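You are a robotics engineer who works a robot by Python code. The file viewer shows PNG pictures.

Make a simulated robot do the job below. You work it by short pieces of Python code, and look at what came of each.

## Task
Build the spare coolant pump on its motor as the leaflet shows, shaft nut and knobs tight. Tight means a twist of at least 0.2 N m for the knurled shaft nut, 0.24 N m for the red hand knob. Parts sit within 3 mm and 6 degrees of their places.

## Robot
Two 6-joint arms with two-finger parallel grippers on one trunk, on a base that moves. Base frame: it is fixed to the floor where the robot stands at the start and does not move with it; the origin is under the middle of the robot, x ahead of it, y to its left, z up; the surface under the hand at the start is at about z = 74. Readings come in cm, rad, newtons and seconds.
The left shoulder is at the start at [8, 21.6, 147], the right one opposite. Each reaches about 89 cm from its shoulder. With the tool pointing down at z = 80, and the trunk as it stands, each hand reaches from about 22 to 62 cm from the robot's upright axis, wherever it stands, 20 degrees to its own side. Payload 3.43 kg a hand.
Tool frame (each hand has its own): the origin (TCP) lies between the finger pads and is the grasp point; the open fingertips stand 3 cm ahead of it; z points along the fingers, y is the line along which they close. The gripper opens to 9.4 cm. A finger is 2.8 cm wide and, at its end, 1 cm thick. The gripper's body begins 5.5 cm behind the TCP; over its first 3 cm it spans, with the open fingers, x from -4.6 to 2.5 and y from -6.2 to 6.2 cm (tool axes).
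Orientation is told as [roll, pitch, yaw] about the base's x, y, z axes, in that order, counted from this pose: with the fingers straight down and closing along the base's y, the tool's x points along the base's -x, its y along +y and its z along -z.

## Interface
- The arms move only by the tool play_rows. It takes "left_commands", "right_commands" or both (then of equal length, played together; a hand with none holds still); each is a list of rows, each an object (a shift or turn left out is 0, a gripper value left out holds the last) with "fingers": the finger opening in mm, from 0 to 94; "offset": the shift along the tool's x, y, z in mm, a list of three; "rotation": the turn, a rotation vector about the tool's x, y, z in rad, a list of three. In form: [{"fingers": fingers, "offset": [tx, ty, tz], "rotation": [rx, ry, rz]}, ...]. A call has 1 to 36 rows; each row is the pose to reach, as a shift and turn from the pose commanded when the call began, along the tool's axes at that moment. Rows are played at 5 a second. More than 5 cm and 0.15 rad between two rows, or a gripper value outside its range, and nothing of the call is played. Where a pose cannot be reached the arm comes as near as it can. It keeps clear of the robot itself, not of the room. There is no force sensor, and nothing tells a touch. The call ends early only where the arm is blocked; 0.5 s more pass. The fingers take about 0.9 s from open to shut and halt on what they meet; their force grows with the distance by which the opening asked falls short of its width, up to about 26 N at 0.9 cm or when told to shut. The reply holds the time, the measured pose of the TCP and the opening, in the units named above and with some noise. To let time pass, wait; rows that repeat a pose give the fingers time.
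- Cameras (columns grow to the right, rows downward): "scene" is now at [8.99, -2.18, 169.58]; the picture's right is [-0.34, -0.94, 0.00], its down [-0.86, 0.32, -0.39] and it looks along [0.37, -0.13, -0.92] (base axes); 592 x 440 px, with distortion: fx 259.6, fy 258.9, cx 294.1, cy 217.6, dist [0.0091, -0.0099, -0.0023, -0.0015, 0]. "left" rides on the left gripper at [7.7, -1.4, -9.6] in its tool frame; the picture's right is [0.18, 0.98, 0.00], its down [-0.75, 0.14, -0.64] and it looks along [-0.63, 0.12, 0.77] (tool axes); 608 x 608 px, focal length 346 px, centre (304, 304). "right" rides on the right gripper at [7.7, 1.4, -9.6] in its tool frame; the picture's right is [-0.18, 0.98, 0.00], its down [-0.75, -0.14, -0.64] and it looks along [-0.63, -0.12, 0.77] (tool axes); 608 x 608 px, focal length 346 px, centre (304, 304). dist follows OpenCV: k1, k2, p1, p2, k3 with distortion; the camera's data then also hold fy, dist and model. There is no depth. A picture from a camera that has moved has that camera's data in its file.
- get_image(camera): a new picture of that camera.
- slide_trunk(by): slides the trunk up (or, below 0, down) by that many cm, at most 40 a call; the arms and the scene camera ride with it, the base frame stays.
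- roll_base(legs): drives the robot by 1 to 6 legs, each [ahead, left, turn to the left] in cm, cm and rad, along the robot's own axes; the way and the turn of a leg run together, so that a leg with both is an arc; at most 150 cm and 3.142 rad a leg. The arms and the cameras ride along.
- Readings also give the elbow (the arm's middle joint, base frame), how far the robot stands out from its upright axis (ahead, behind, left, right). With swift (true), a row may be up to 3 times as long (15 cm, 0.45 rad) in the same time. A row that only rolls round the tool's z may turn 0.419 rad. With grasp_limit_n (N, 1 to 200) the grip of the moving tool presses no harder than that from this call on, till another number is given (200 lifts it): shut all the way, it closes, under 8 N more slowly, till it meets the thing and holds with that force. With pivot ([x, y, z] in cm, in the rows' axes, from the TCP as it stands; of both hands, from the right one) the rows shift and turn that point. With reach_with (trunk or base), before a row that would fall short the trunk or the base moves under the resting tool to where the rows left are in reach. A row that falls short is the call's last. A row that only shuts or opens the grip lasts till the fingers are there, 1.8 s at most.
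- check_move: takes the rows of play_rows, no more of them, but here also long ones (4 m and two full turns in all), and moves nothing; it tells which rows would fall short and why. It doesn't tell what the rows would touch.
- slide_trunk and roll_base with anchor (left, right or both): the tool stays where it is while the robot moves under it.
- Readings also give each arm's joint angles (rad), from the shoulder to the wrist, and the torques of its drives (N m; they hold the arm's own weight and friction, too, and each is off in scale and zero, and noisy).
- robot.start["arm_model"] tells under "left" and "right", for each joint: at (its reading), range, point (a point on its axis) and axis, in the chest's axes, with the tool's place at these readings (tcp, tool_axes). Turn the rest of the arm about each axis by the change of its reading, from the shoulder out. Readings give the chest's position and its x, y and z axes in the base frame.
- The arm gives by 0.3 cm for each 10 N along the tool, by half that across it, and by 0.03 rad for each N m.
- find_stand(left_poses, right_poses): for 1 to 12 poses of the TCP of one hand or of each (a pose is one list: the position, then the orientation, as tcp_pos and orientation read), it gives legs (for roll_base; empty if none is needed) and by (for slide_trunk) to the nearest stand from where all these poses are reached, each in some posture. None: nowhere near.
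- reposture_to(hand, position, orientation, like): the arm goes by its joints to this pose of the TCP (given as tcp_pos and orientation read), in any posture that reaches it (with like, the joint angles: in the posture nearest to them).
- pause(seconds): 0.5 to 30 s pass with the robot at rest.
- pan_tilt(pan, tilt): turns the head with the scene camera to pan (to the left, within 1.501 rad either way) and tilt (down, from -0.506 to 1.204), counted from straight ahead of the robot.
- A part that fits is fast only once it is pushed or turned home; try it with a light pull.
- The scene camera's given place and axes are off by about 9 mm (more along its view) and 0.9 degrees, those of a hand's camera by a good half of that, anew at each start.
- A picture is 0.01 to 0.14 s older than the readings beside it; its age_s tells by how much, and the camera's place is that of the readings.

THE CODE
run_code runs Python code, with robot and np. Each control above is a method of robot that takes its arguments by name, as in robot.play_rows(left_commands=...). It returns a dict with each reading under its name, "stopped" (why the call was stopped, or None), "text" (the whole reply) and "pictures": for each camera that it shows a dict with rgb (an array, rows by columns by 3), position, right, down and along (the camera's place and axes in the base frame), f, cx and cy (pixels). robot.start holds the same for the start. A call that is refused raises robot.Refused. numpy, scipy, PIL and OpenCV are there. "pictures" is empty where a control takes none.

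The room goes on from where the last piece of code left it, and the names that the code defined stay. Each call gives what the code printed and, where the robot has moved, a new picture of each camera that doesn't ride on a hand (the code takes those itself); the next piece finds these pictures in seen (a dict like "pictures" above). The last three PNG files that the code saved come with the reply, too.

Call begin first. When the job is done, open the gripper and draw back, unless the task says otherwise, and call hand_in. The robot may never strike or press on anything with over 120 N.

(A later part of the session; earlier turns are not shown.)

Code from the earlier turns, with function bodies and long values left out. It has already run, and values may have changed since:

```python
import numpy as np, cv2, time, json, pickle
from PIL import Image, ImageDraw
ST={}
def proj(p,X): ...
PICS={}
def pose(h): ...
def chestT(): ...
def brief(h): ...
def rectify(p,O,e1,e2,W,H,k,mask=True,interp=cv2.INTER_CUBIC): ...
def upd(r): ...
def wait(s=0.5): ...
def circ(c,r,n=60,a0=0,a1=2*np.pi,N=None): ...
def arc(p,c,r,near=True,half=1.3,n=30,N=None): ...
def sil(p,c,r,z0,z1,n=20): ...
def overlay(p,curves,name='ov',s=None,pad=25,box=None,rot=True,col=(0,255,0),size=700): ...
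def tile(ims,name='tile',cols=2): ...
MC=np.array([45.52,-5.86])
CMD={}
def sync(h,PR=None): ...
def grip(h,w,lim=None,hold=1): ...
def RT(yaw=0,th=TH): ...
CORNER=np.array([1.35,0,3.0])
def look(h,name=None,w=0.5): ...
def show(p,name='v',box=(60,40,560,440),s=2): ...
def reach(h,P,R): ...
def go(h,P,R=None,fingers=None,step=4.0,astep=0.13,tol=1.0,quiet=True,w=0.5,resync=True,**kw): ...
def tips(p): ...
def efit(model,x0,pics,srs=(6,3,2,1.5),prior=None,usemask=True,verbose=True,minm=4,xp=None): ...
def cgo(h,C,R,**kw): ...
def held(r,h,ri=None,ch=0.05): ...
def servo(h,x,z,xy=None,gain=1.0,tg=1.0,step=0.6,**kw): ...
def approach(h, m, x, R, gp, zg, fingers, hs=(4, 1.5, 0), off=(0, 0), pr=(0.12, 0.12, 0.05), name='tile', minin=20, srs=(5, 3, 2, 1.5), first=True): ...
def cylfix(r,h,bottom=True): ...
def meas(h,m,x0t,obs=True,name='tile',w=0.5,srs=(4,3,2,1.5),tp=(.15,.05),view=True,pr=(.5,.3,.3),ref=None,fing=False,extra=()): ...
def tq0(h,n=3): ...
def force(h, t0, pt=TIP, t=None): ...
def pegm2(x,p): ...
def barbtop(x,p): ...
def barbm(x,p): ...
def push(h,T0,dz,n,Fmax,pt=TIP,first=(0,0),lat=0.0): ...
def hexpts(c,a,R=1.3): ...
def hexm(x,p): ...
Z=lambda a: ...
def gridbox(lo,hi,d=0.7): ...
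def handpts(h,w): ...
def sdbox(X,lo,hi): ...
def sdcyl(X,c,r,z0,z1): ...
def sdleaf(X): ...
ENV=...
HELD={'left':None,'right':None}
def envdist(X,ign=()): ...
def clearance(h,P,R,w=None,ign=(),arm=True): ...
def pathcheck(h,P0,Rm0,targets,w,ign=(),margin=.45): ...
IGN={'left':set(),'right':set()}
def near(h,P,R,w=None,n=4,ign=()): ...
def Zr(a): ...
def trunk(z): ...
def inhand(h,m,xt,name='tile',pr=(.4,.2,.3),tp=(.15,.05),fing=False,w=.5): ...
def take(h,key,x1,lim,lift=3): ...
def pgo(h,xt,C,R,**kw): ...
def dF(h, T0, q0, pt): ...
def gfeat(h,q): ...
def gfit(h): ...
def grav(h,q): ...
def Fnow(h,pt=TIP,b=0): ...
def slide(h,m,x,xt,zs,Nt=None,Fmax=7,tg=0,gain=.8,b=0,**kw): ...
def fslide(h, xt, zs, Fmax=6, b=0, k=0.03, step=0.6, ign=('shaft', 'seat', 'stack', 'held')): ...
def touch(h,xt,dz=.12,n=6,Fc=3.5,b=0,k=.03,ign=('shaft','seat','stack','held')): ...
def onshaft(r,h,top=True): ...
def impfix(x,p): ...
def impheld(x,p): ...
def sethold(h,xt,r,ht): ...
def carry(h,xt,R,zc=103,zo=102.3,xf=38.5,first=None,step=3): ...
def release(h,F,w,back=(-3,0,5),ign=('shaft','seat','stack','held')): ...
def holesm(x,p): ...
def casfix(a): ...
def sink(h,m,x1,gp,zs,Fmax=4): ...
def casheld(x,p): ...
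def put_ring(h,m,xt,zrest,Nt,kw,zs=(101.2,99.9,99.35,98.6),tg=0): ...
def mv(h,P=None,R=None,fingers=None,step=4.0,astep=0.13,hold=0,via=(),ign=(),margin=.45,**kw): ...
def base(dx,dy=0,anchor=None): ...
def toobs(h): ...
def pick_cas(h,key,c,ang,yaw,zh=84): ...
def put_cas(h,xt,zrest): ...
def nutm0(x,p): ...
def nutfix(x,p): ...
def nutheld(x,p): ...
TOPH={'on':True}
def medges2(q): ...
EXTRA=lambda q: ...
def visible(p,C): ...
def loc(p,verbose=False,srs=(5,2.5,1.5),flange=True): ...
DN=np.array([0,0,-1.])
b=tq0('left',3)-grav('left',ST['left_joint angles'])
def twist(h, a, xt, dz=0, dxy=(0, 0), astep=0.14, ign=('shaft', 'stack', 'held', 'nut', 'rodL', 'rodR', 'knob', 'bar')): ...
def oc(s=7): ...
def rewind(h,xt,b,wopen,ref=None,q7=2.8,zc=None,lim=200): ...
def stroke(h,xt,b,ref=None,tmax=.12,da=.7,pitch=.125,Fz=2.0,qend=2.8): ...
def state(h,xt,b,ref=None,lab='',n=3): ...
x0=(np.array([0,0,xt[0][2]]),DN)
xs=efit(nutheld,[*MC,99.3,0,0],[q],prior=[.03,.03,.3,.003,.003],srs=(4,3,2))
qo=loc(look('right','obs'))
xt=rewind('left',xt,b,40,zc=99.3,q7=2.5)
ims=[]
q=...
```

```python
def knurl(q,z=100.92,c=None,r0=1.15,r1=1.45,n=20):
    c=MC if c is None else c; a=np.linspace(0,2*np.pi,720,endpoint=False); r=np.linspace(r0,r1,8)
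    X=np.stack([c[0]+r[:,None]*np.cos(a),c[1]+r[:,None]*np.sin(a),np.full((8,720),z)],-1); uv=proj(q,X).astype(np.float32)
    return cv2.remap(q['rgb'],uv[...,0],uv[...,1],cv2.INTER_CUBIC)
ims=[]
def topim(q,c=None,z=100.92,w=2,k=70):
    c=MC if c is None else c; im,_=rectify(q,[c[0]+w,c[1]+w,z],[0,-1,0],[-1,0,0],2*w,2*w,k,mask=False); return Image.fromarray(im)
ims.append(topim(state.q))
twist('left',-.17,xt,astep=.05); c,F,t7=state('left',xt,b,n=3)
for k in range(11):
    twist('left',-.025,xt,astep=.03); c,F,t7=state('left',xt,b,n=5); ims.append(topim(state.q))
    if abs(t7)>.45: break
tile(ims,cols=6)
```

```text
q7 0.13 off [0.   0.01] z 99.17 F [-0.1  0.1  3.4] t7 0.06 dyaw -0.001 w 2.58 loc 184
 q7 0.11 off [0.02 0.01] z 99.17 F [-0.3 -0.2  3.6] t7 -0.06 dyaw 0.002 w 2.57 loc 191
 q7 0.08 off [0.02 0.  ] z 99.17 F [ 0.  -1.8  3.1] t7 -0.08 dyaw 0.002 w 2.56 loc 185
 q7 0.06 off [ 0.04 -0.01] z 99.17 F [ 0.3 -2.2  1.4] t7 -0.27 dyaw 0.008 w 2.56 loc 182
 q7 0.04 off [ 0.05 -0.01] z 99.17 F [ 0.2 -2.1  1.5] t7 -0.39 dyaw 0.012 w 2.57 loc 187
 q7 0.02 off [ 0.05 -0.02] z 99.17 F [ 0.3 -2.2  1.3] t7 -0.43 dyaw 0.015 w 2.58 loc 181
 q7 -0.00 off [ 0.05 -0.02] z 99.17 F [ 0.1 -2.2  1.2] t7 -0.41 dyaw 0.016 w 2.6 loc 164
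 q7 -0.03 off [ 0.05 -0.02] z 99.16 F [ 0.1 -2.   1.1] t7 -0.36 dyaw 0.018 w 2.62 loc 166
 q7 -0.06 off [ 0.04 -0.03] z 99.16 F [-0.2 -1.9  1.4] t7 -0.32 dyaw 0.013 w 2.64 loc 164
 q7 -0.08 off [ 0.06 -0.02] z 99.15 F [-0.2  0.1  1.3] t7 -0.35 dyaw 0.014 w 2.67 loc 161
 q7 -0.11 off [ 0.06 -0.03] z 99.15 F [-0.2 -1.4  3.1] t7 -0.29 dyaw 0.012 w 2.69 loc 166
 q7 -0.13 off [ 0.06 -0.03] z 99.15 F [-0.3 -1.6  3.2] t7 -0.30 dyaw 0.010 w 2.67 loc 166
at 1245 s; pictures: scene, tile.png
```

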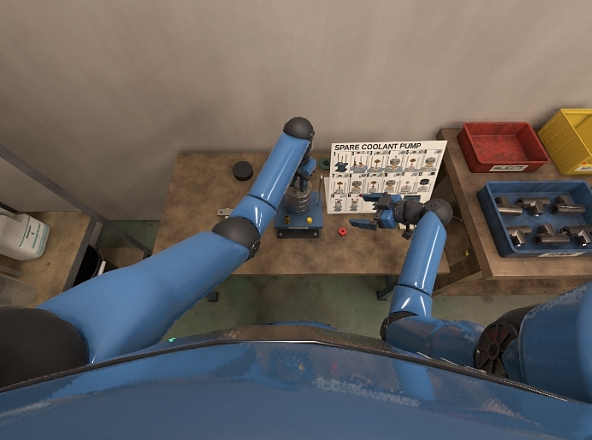

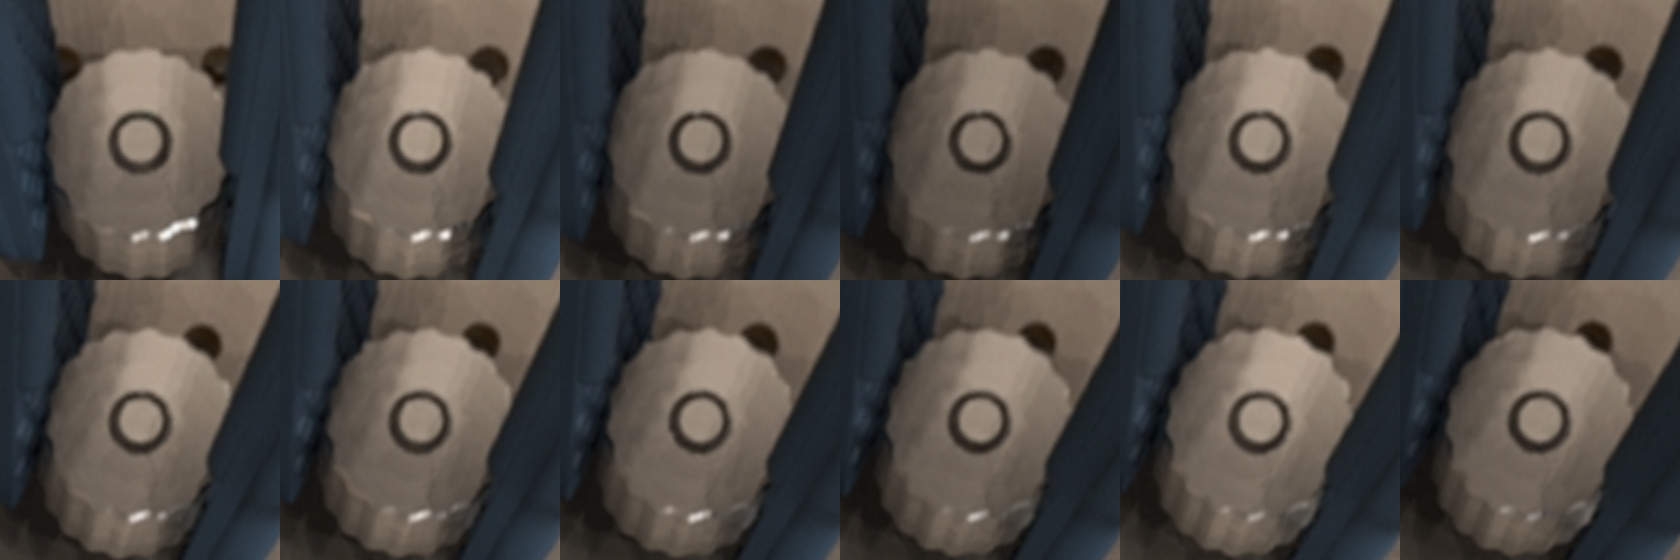

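```python
h='left'
brief(h); print(CMD[h][0])
grip(h,44,lim=200); wait(); HELD[h]=None
sync(h); brief(h)
mv(h,CMD[h][0]+[0,0,3.0],step=1,ign=('stack','shaft')); wait()
ENV['nutOn']=('c',MC,1.45,99,101)
brief(h)
p=look(h,'n4'); q=loc(p); print(q['inl'],q['dx'])
show(p,'v',box=(0,0,608,608),s=1.5)
po=look('right','obs'); show(po,'v2',box=(0,0,608,608),s=1.5)
```

```text
left t 1244.9 P [ 45.72  -5.9  102.67] rpy [-0.004 -0.006 -0.567] w 2.67 q [-0.43  0.65  0.    1.06  0.   -1.7  -0.13] 
[ 45.48   -5.704 102.662]
left t 1246.4 P [ 45.82  -5.73 102.75] rpy [-0.003 -0.005 -0.574] w 4.41 q [-0.43  0.65  0.    1.06  0.   -1.7  -0.14] 
left t 1248.0 P [ 45.65  -5.71 105.4 ] rpy [-0.003 -0.003 -0.574] w 4.41 q [-0.43  0.66  0.    1.14  0.   -1.79 -0.14] 
197 [-0.04  -0.043  0.137 -0.001  0.    -0.001]
at 1249 s; pictures: scene, v.png, v2.png
```

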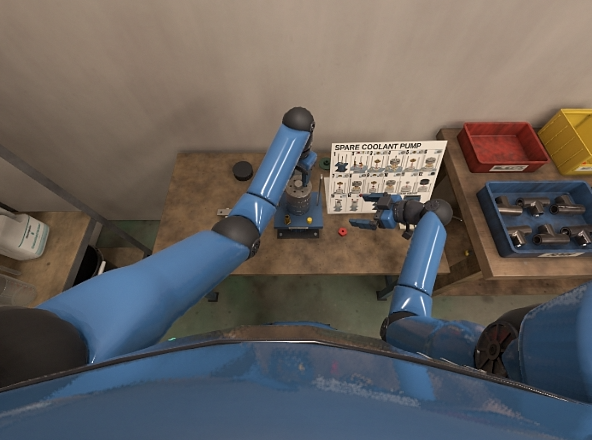

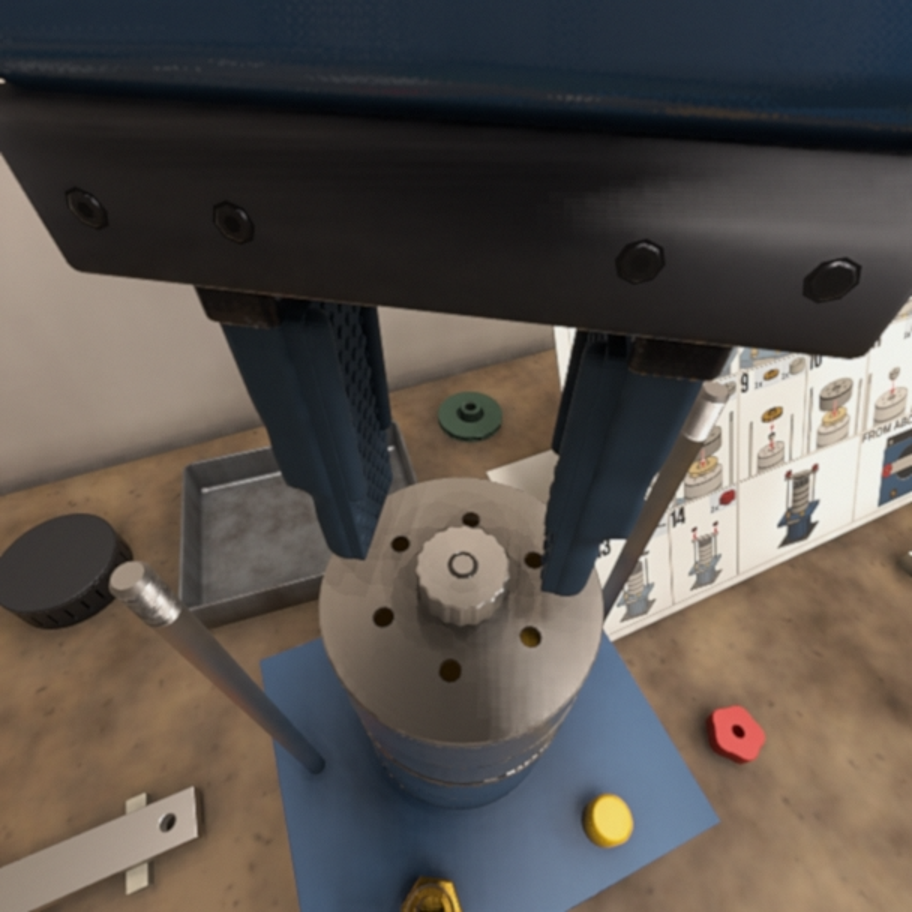

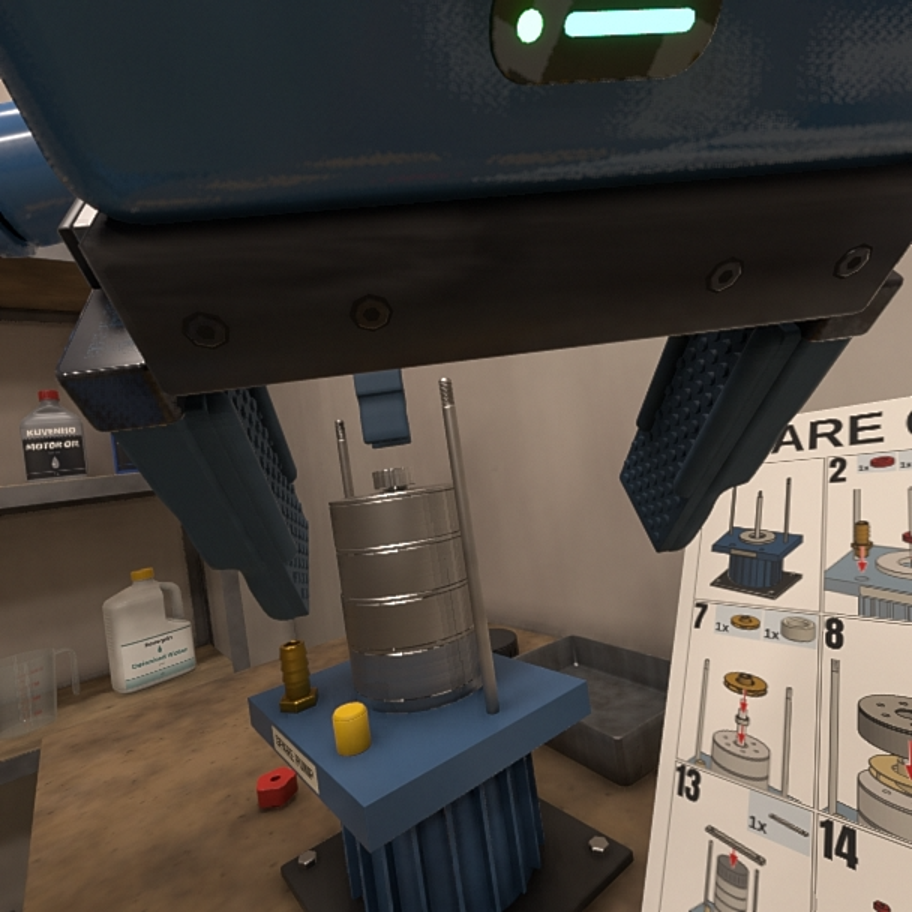

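```python
h='left'
go(h,[44.5,MC[1],105.6],[0,-.25,-.3],step=2)
go(h,[37,MC[1]+2,105.5],[0,-.55,0],step=3)
go(h,[36,24,103],RT(0),fingers=94)
brief(h)
go('right',[32,-32,104],[0,-.7,0.3])
brief('right'); print(chestT()[0])
p=look('left','c0'); show(p,'v',box=(0,0,608,608),s=1.5)
```

```text
left t 1255.8 P [ 36.21  24.11 103.03] rpy [ 0.005 -0.787 -0.006] w 9.32 q [ 0.21 -0.19  0.    2.03  0.17 -1.07 -0.24] 
right t 1257.9 P [ 32.21 -32.29 104.16] rpy [ 0.005 -0.7    0.295] w 9.41 q [ 0.41 -0.19  0.    2.1   0.44 -1.36 -0.67] 
[-14.023  -3.542 149.   ]
at 1258 s; pictures: scene, v.png
```

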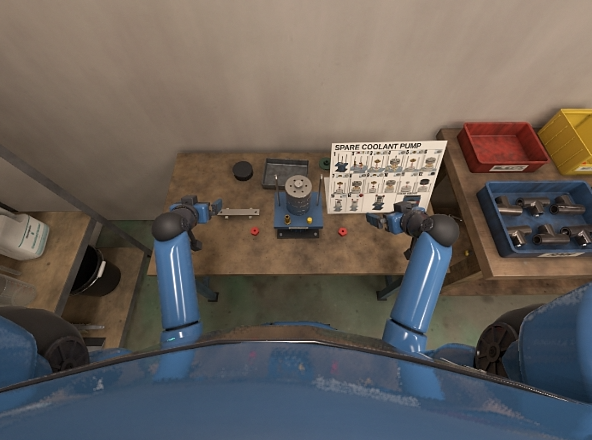

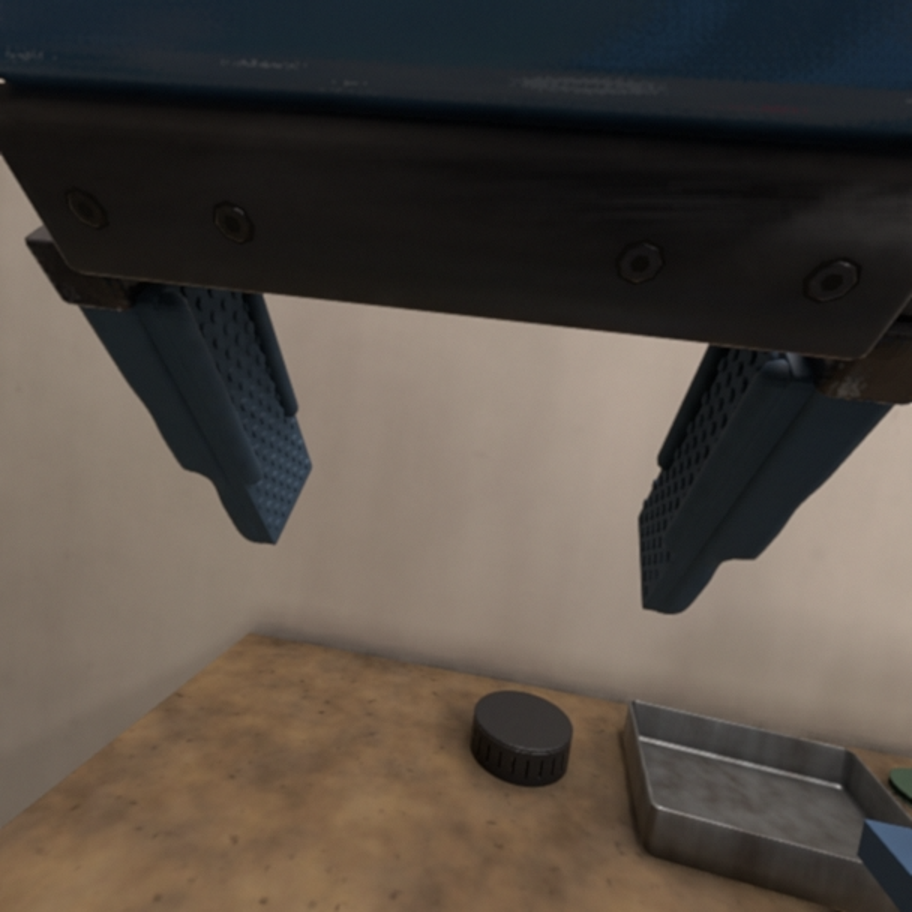

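```python
base(8)
r=upd(robot.slide_trunk(by=-13.0)); wait(); sync('left'); sync('right'); print(r['stopped'],chestT()[0]); brief('left'); brief('right')
for th in (np.pi/4,.6):
    R=RT(0,th); print(th,reach('left',np.array([69.8,19.2,74.6])-R@CORNER,R),near('left',np.array([69.8,19.2,74.6])-R@CORNER,R,9.4,ign=('cap',)))
```

```text
base [ -6.1  -3.5 149. ] [-6.91, -2.48, -0.192] None
None [ -5.928  -3.594 135.93 ]
left t 1263.9 P [44.21 24.1  90.18] rpy [ 0.005 -0.784 -0.005] w 9.32 q [ 0.21 -0.19  0.    2.03  0.17 -1.07 -0.24] 
right t 1263.9 P [ 40.2  -32.18  91.09] rpy [ 0.006 -0.699  0.295] w 9.41 q [ 0.41 -0.19  0.    2.1   0.44 -1.36 -0.67] 
0.7853981633974483 (array([ 0.02,  0.68,  0.  ,  0.41,  0.06, -0.31, -0.07]), 0.38) {'table': 0.56, 'tray': 3.0, 'bar': 3.19, 'wall': 11.26}
0.6 (array([ 0.02,  0.83,  0.  ,  0.23,  0.02, -0.46, -0.04]), -9.0) {'table': 0.57, 'tray': 3.0, 'bar': 5.58, 'wall': 10.93}
at 1264 s; pictures: scene
```

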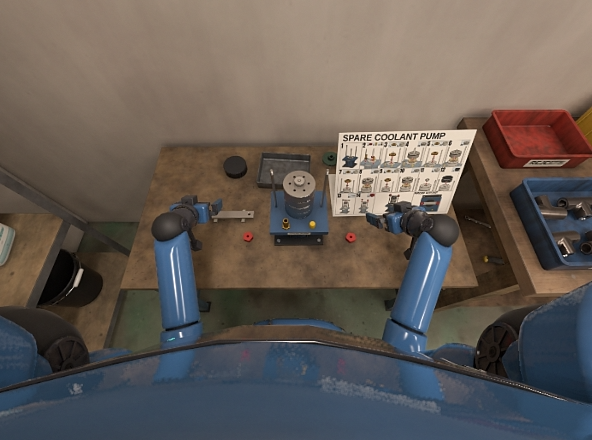

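```python
trunk(130)
h='left'
print(near('right',*pose('right')))
go(h,[60,22,90],[0,-.35,0]); p1=look(h,'cp1')
go(h,[62,28,86],[0,-.6,-.6]); p2=look(h,'cp2')
R=RT(0); cgo(h,[68,19.2,80.5],R); p3=look(h,'cp3')
brief(h)
def capfix(x,p):
    c=np.array([x[0],x[1],74.]); r=x[2]; hh=x[3]
    return [arc(p,c+[0,0,hh-.04],r-.03,False,1.4,30),arc(p,c+[0,0,.03],r,True,1.3,30)]+sil(p,c,r,74.2,74+hh-.3,8)
xc=efit(capfix,[69.8,19.2,4.5,3.3],[p1,p2,p3],srs=(8,5,3,2,1.5),prior=[1,1,.5,.5])
tile([overlay(p,capfix(xc,p),name=None,size=600) for p in (p1,p2,p3)],'tile',3)
show(p3,'v',box=(0,0,608,608),s=1.5)
```

```text
chest 130.07
{'leaflet': 10.7, 'flange': 11.38, 'knobR': 11.46, 'rodR': 12.99}
left t 1274.1 P [66.74 19.11 83.71] rpy [ 0.002 -0.78  -0.006] w 9.32 q [ 0.02  0.43  0.    1.25  0.02 -0.89 -0.04] 
fit [70.126 19.013  4.467  3.368] n 219 inl 169 med 0.25
at 1274 s; pictures: scene, tile.png, v.png
```

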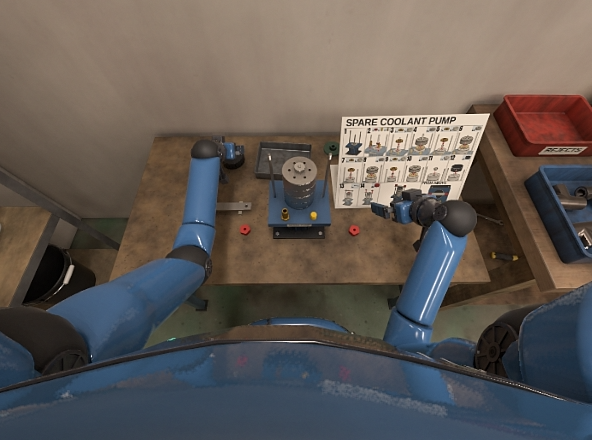

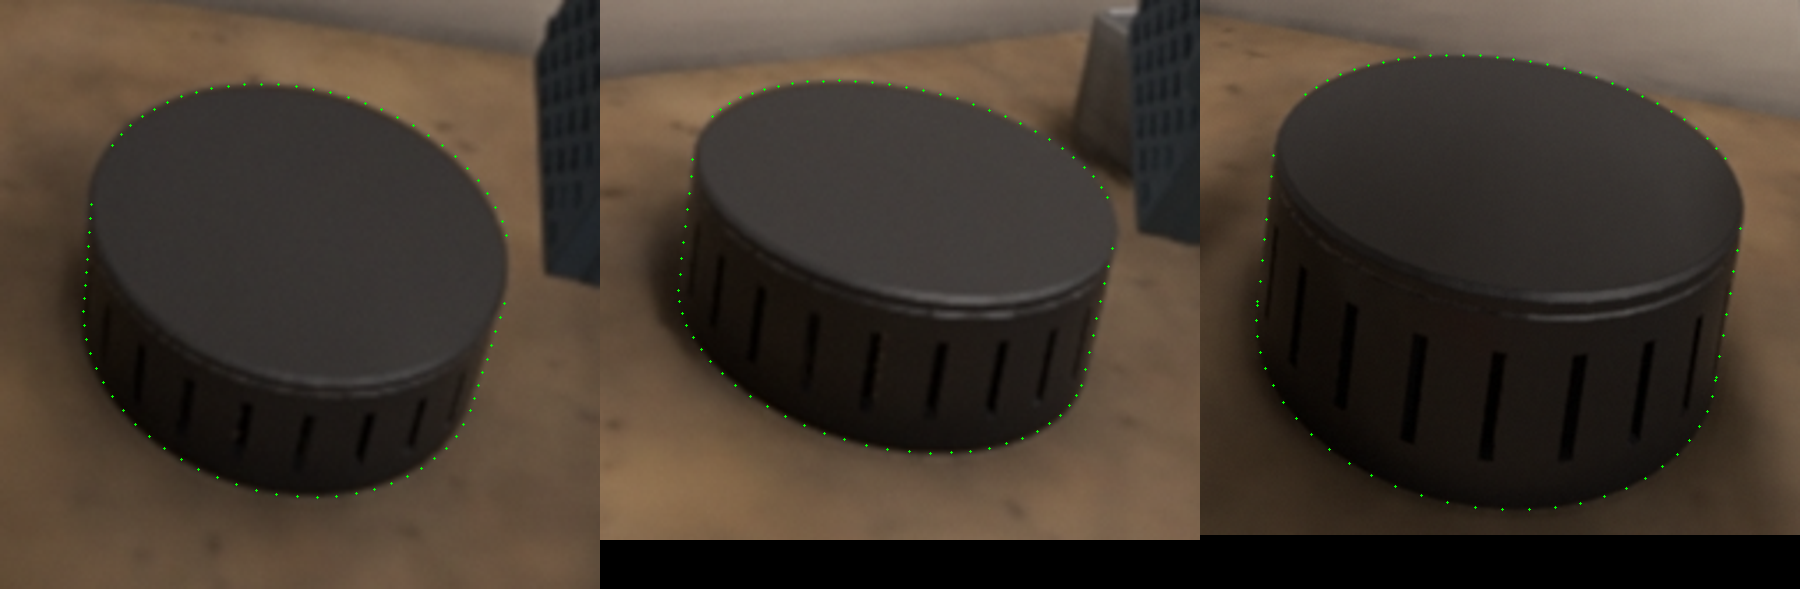

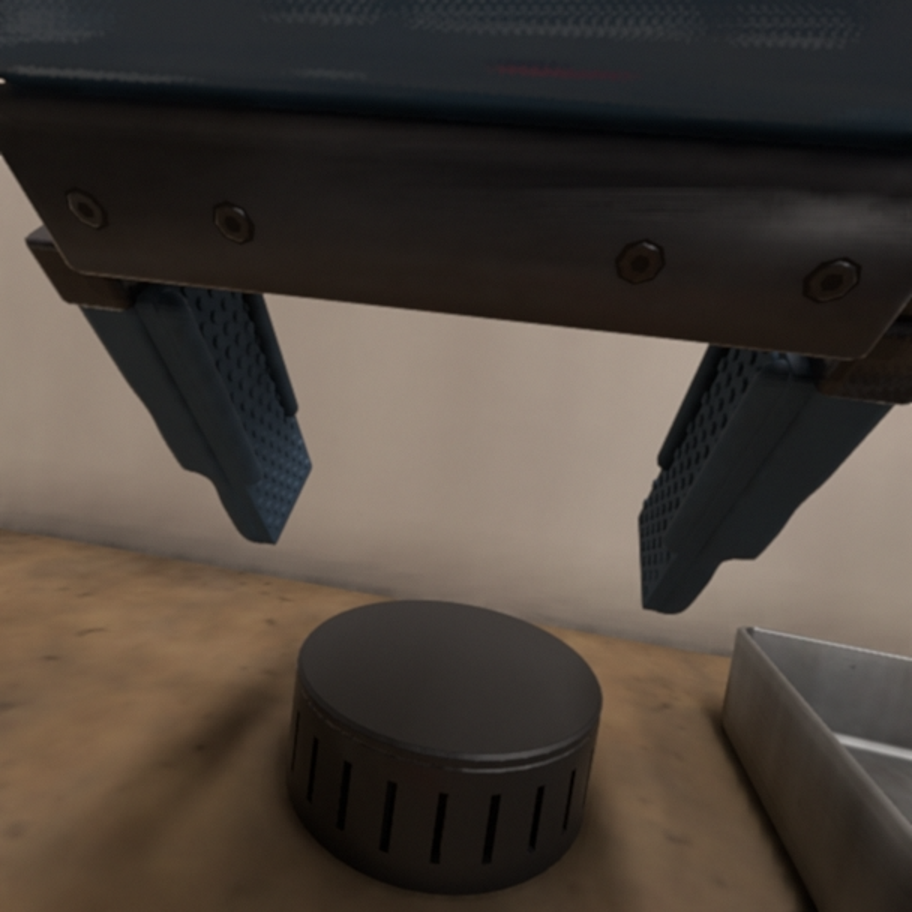

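```python
h='left'; R=RT(0)
ENV['cap']=('c',(70.13,19.01),4.47,74,77.4)
IGN[h]={'cap'}
mcap=cylfix(4.47,3.37)
x1=approach(h,mcap,[70.13,19.01,74.0],R,CORNER,74.7,94,hs=(5.5,4.2,3.3),pr=(.2,.2,.05))
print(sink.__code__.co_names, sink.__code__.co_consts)
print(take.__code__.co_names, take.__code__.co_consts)
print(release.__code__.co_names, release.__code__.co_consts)
```

```text
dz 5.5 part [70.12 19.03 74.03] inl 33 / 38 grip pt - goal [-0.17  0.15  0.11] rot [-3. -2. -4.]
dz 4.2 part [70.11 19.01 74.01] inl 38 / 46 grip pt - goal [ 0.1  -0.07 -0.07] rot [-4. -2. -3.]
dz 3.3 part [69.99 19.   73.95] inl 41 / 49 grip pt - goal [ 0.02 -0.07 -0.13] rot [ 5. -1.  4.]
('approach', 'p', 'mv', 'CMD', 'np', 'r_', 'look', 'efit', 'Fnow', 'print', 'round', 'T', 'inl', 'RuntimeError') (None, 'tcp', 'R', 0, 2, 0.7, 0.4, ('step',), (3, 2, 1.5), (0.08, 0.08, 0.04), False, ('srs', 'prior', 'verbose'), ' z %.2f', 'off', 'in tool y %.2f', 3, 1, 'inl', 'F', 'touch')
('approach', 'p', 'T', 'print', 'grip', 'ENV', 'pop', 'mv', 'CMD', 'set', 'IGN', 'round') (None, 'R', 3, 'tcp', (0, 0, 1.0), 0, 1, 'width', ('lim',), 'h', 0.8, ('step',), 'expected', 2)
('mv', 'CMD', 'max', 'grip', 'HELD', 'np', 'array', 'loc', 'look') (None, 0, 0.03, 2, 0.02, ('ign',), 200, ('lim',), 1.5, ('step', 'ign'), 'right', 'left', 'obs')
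at 1278 s; pictures: scene, tile.png
```

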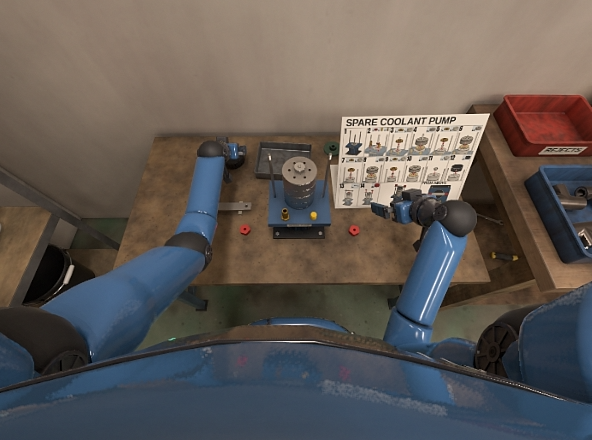

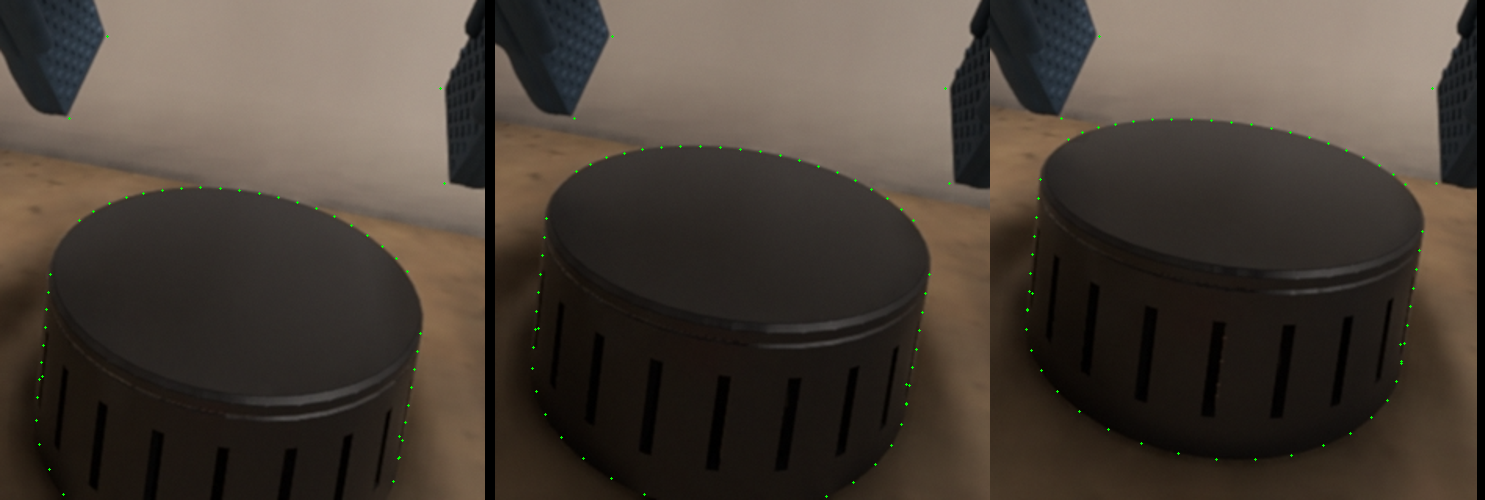

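```python
x1=sink(h,mcap,x1,CORNER,[77.1,76.4,75.6,74.7],Fmax=5)
print(x1)
p=approach.p
overlay(p,mcap(x1,p)+[tips(p)],'ov')
```

```text
z 77.20 off [ 0.04 -0.07] in tool y 0.05 inl 46 F [ 0.3  0.3 -0.2]
 z 76.24 off [0.01 0.  ] in tool y -0.02 inl 38 F [ 1.8 -0.2 -1.6]
 z 75.70 off [-0.09  0.01] in tool y -0.02 inl 35 F [ 0.  -0.5 -0.1]
 z 74.81 off [ 0.08 -0.04] in tool y 0.03 inl 34 F [-0.7 -0.   0.5]
[70.064 19.037 73.99 ]
at 1283 s; pictures: scene, ov.png
```

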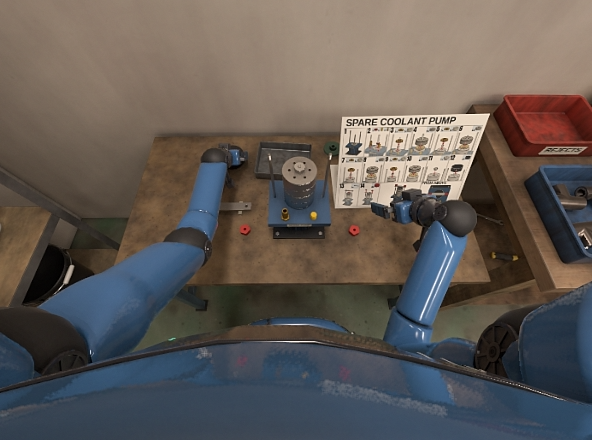

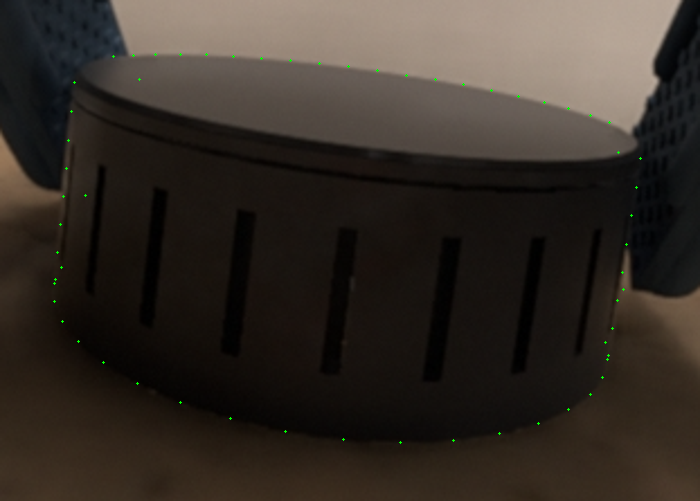

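```python
xt=take(h,'cap',x1,22,lift=3)
print(xt); brief(h)
mch=held(4.47,3.37)
wait()
r=inhand(h,mch,xt)
print(r)
```

```text
width 9.0
expected [1.99 0.   3.52]
(array([1.987, 0.   , 3.521]), array([-0.708,  0.005, -0.707]))
left t 1285.5 P [69.02 18.96 81.01] rpy [ 0.008 -0.785  0.002] w 9.0 q [ 0.01  0.51  0.    1.03  0.   -0.75 -0.01] 
in hand [ 1.98 -0.03  3.44] tilt [ 0.003 -0.   ] inl 55 / 65 w 9.0
(array([ 1.978, -0.03 ,  3.438]), array([-0.709,  0.005, -0.705]))
at 1287 s; pictures: scene, tile.png
```

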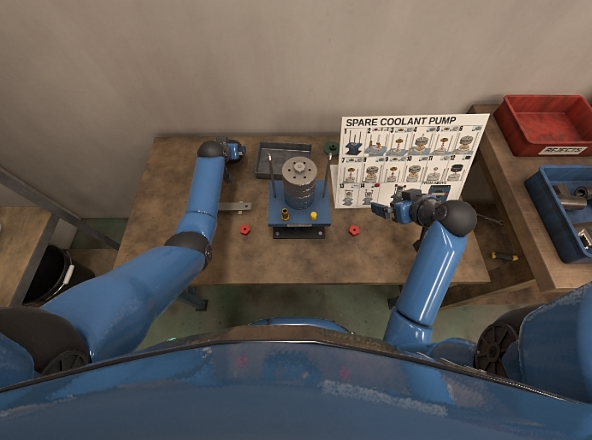

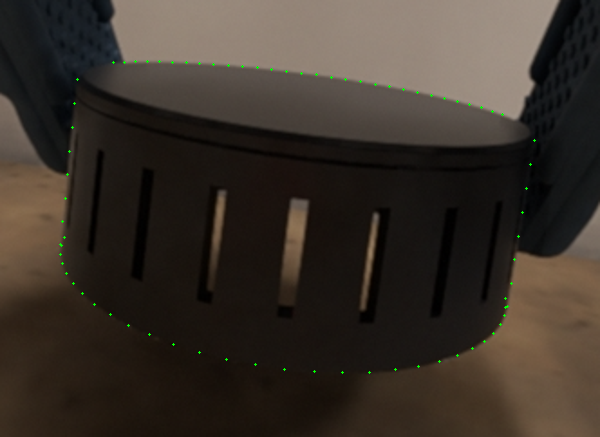

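```python
xt=r; xtcap=xt
sethold(h,xt,4.5,3.4)
pgo(h,xt,[66,21,84],RT(0),step=2.5)
pgo(h,xt,[47,24,87],RT(0),step=3)
trunk(134)
r_=upd(robot.slide_trunk(by=15.0)); wait(); sync('left'); sync('right'); print(r_['stopped'],chestT()[0])
base(-8)
brief('left'); brief('right')
xt=inhand(h,mch,xt)
```

```text
chest 134.08
None [ -6.039  -3.544 148.82 ]
base [-13.8  -3.7 149. ] [-14.02, -0.94, -0.185] None
left t 1298.6 P [ 38.36  24.07 105.87] rpy [ 0.001 -0.783 -0.002] w 9.0 q [ 0.2  -0.12  0.    2.06  0.15 -1.17 -0.21] 
right t 1298.6 P [ 32.5  -32.13 105.87] rpy [ 0.009 -0.698  0.297] w 9.41 q [ 0.41 -0.18  0.    2.15  0.44 -1.42 -0.64] 
in hand [ 1.97 -0.03  3.46] tilt [0.003 0.003] inl 69 / 75 w 9.0
at 1299 s; pictures: scene, tile.png
```

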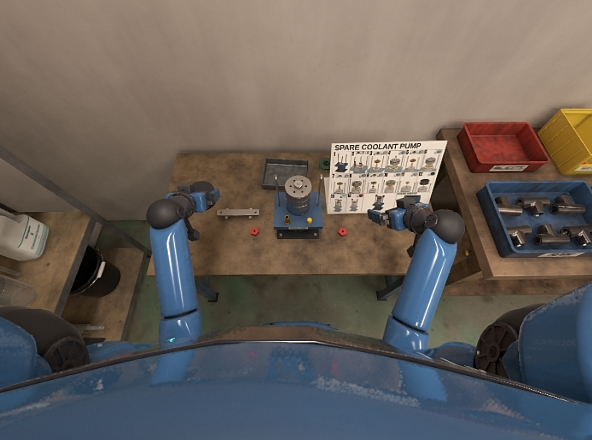

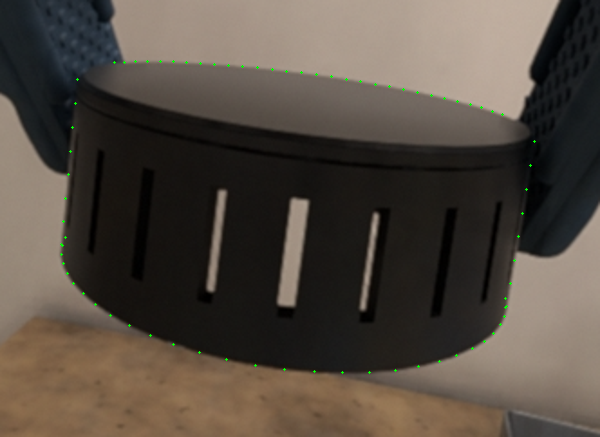

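```python
go('right',[36,-27,100],[0,-.9,1.05])
pgo(h,xt,[37.5,MC[1]+15,103],RT(0),step=3)
pgo(h,xt,[37.5,MC[1]+4,103],RT(0),step=3)
po=look('right','obs'); qo=loc(po); print(qo['inl'],qo['dx'])
show(po,'v',box=(0,0,608,608),s=1.5)
p=look(h); q=loc(p); print(q['inl'],q['dx']); show(p,'v2',box=(0,0,608,608),s=1.5)
```

```text
139 [ 0.026 -0.011  0.136 -0.001  0.001 -0.   ]
117 [-0.16   0.038  0.107 -0.    -0.001 -0.002]
at 1307 s; pictures: scene, v.png, v2.png
```

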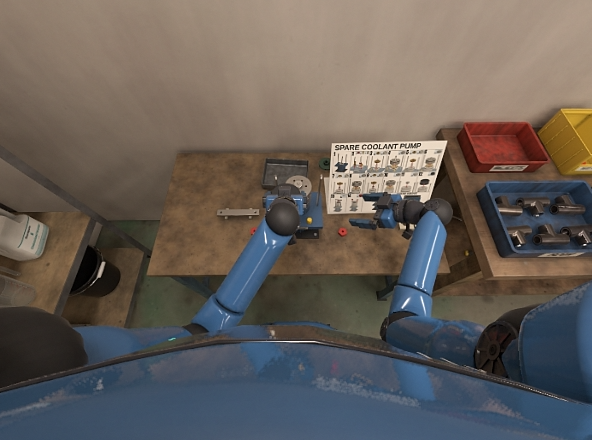

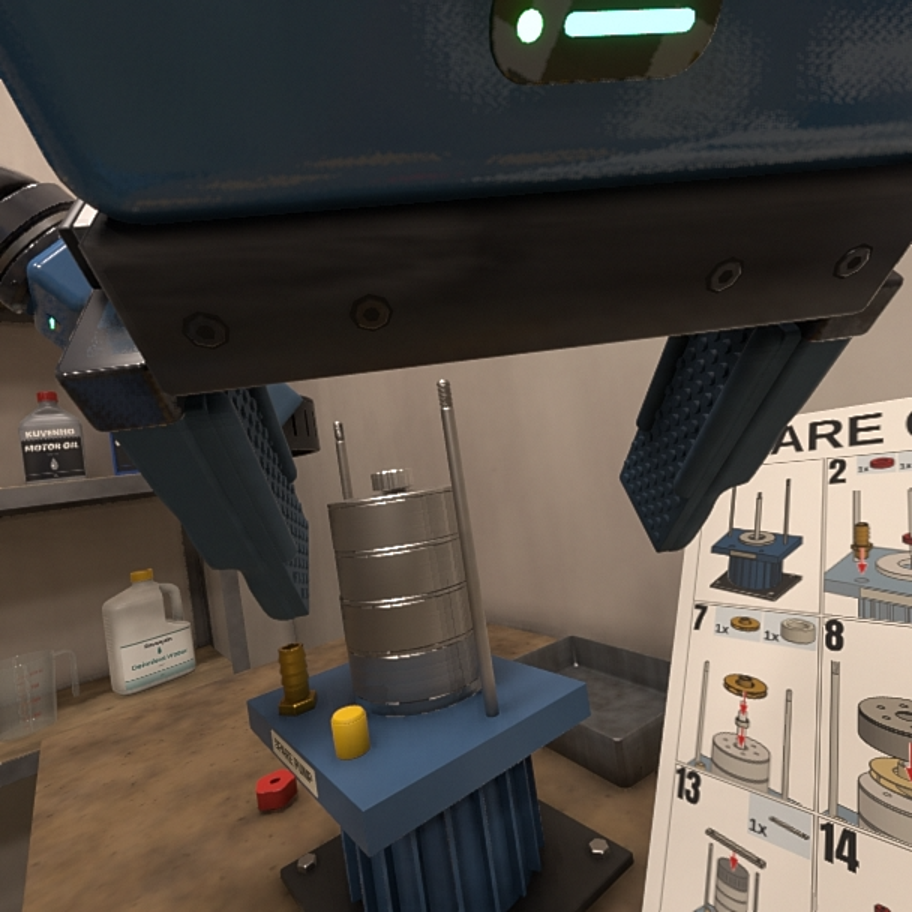

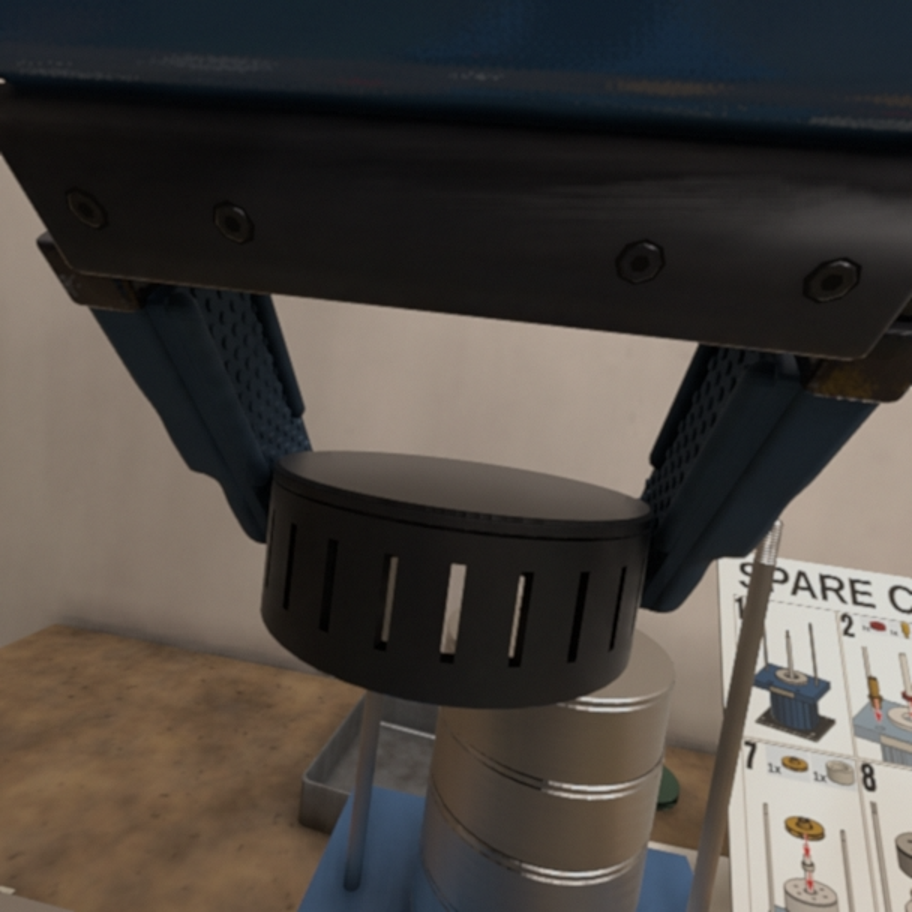

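```python
TOPH['on']=False
go('right',[36,-27,101.5],[0,-.95,1.05])
pgo(h,xt,[38,MC[1],102.6],RT(0),step=2)
pgo(h,xt,[*MC,102.6],RT(0),step=1.5)
x,xt=meas(h,mch,xt)
b=tq0(h,3)-grav(h,ST[h+'_joint angles']); print(b, Fnow(h,xt[0],b))
po=PICS['obs']; show(po,'v',box=(0,0,608,608),s=1.5)
```

```text
off [-0.18  0.24] z 102.45 tilt [-0.     0.002] inl 112 / 142 | tool [ 1.98 -0.03  3.45] w 9.0 | defl [-0.17  0.24 -0.15] loc 87 [-0.08  0.   -0.01] tq [0.01, 12.38] [7.71, -0.39, 0.58, 0.0]
[-0.195  0.295 -0.189  0.061 -0.044  0.042  0.036] [ 0.1 -0.1 -0.2]
at 1315 s; pictures: scene, tile.png, v.png
```

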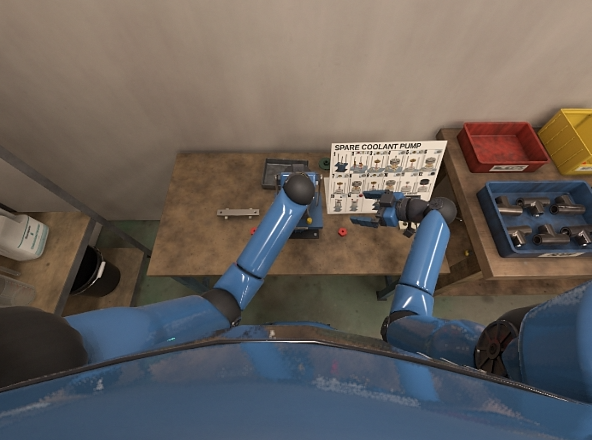

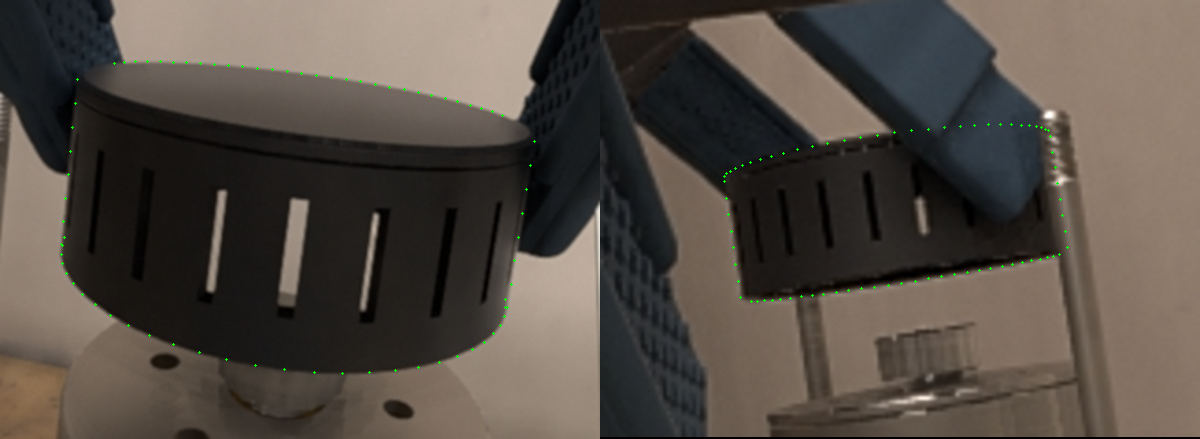

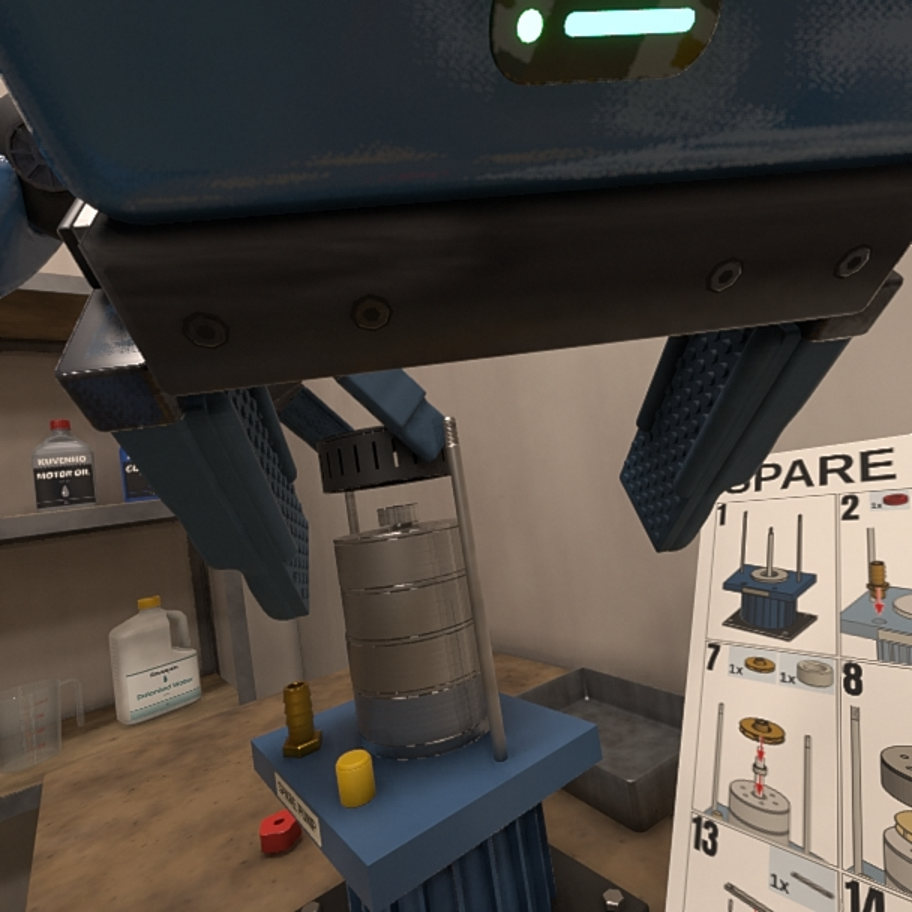

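```python
IG=('shaft','seat','stack','held','nutOn')
for z in (101.4,100.4,99.75):
    servo(h,x,z,gain=.9,tg=.8,step=.5,ign=IG); x,xt=meas(h,mch,xt); F=Fnow(h,xt[0],b); print('   F',F)
    if F[2]>5: break
```

```text
off [0.03 0.09] z 101.43 tilt [-0.     0.003] inl 114 / 138 | tool [ 1.97 -0.03  3.45] w 9.0 | defl [-0.13  0.31 -0.12] loc 91 [-0.13  0.01  0.  ] tq [0.15, 12.3] [8.36, -0.4, 0.53, 0.0]
   F [ 0.4 -0.3 -0.8]
off [-0.04 -0.03] z 100.39 tilt [0.001 0.003] inl 101 / 129 | tool [ 1.98 -0.04  3.43] w 9.0 | defl [-0.16  0.28 -0.13] loc 98 [-0.11 -0.07  0.04] tq [-0.48, 12.32] [8.27, -0.44, 0.51, -0.06]
   F [ 1.1 -0.2 -1.3]
off [-0.09 -0.05] z 99.75 tilt [-0.    -0.005] inl 87 / 131 | tool [ 2.01 -0.04  3.41] w 9.0 | defl [-0.21  0.2  -0.13] loc 98 [-0.12  0.02  0.05] tq [-0.26, 11.95] [8.16, -0.49, 0.54, -0.01]
   F [ 0.3 -0.2 -0.6]
at 1319 s; pictures: scene, tile.png
```

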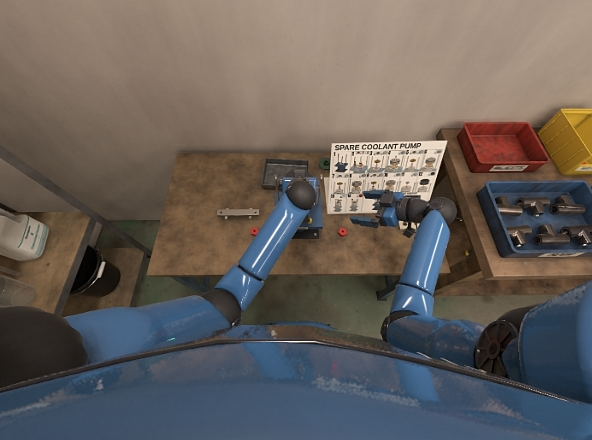

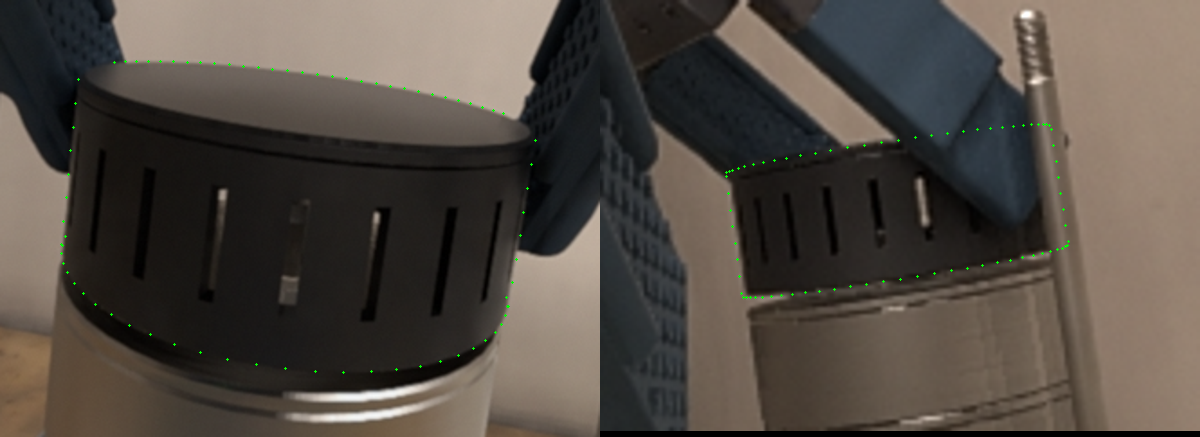

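```python
servo(h,x,99.52,xy=(45.54,-5.86),gain=.9,tg=0,step=.3,ign=IG); x,xt=meas(h,mch,xt); print(Fnow(h,xt[0],b))
c,F=touch(h,xt,dz=.1,n=5,Fc=3.5,b=b,k=0,ign=IG)
x,xt2=meas(h,mch,xt)
```

```text
off [ 0.13 -0.06] z 99.48 tilt [-0.006 -0.006] inl 68 / 109 | tool [ 1.97 -0.03  3.49] w 9.0 | defl [-0.18  0.14 -0.14] loc 95 [-0.07  0.07 -0.01] tq [0.06, 11.78] [8.32, -0.45, 0.52, 0.0]
[ 0.3 -0.4 -0.5]
  off [0.08 0.03] z 99.37 F [ 1.1 -0.  -0.7]
  off [0.09 0.02] z 99.38 F [-0.7 -0.   1.4]
  off [0.09 0.01] z 99.38 F [-0.7  0.1  3.3]
  off [0.09 0.01] z 99.38 F [-0.3  0.7  4.5]
off [0.02 0.01] z 99.38 tilt [-0.005 -0.001] inl 83 / 129 | tool [ 2.01 -0.04  3.43] w 9.0 | defl [-0.22  0.23  0.14] loc 100 [0.05 0.08 0.04] tq [-0.58, 9.55] [5.62, 0.04, 0.05, -0.11]
at 1324 s; pictures: scene, tile.png
```

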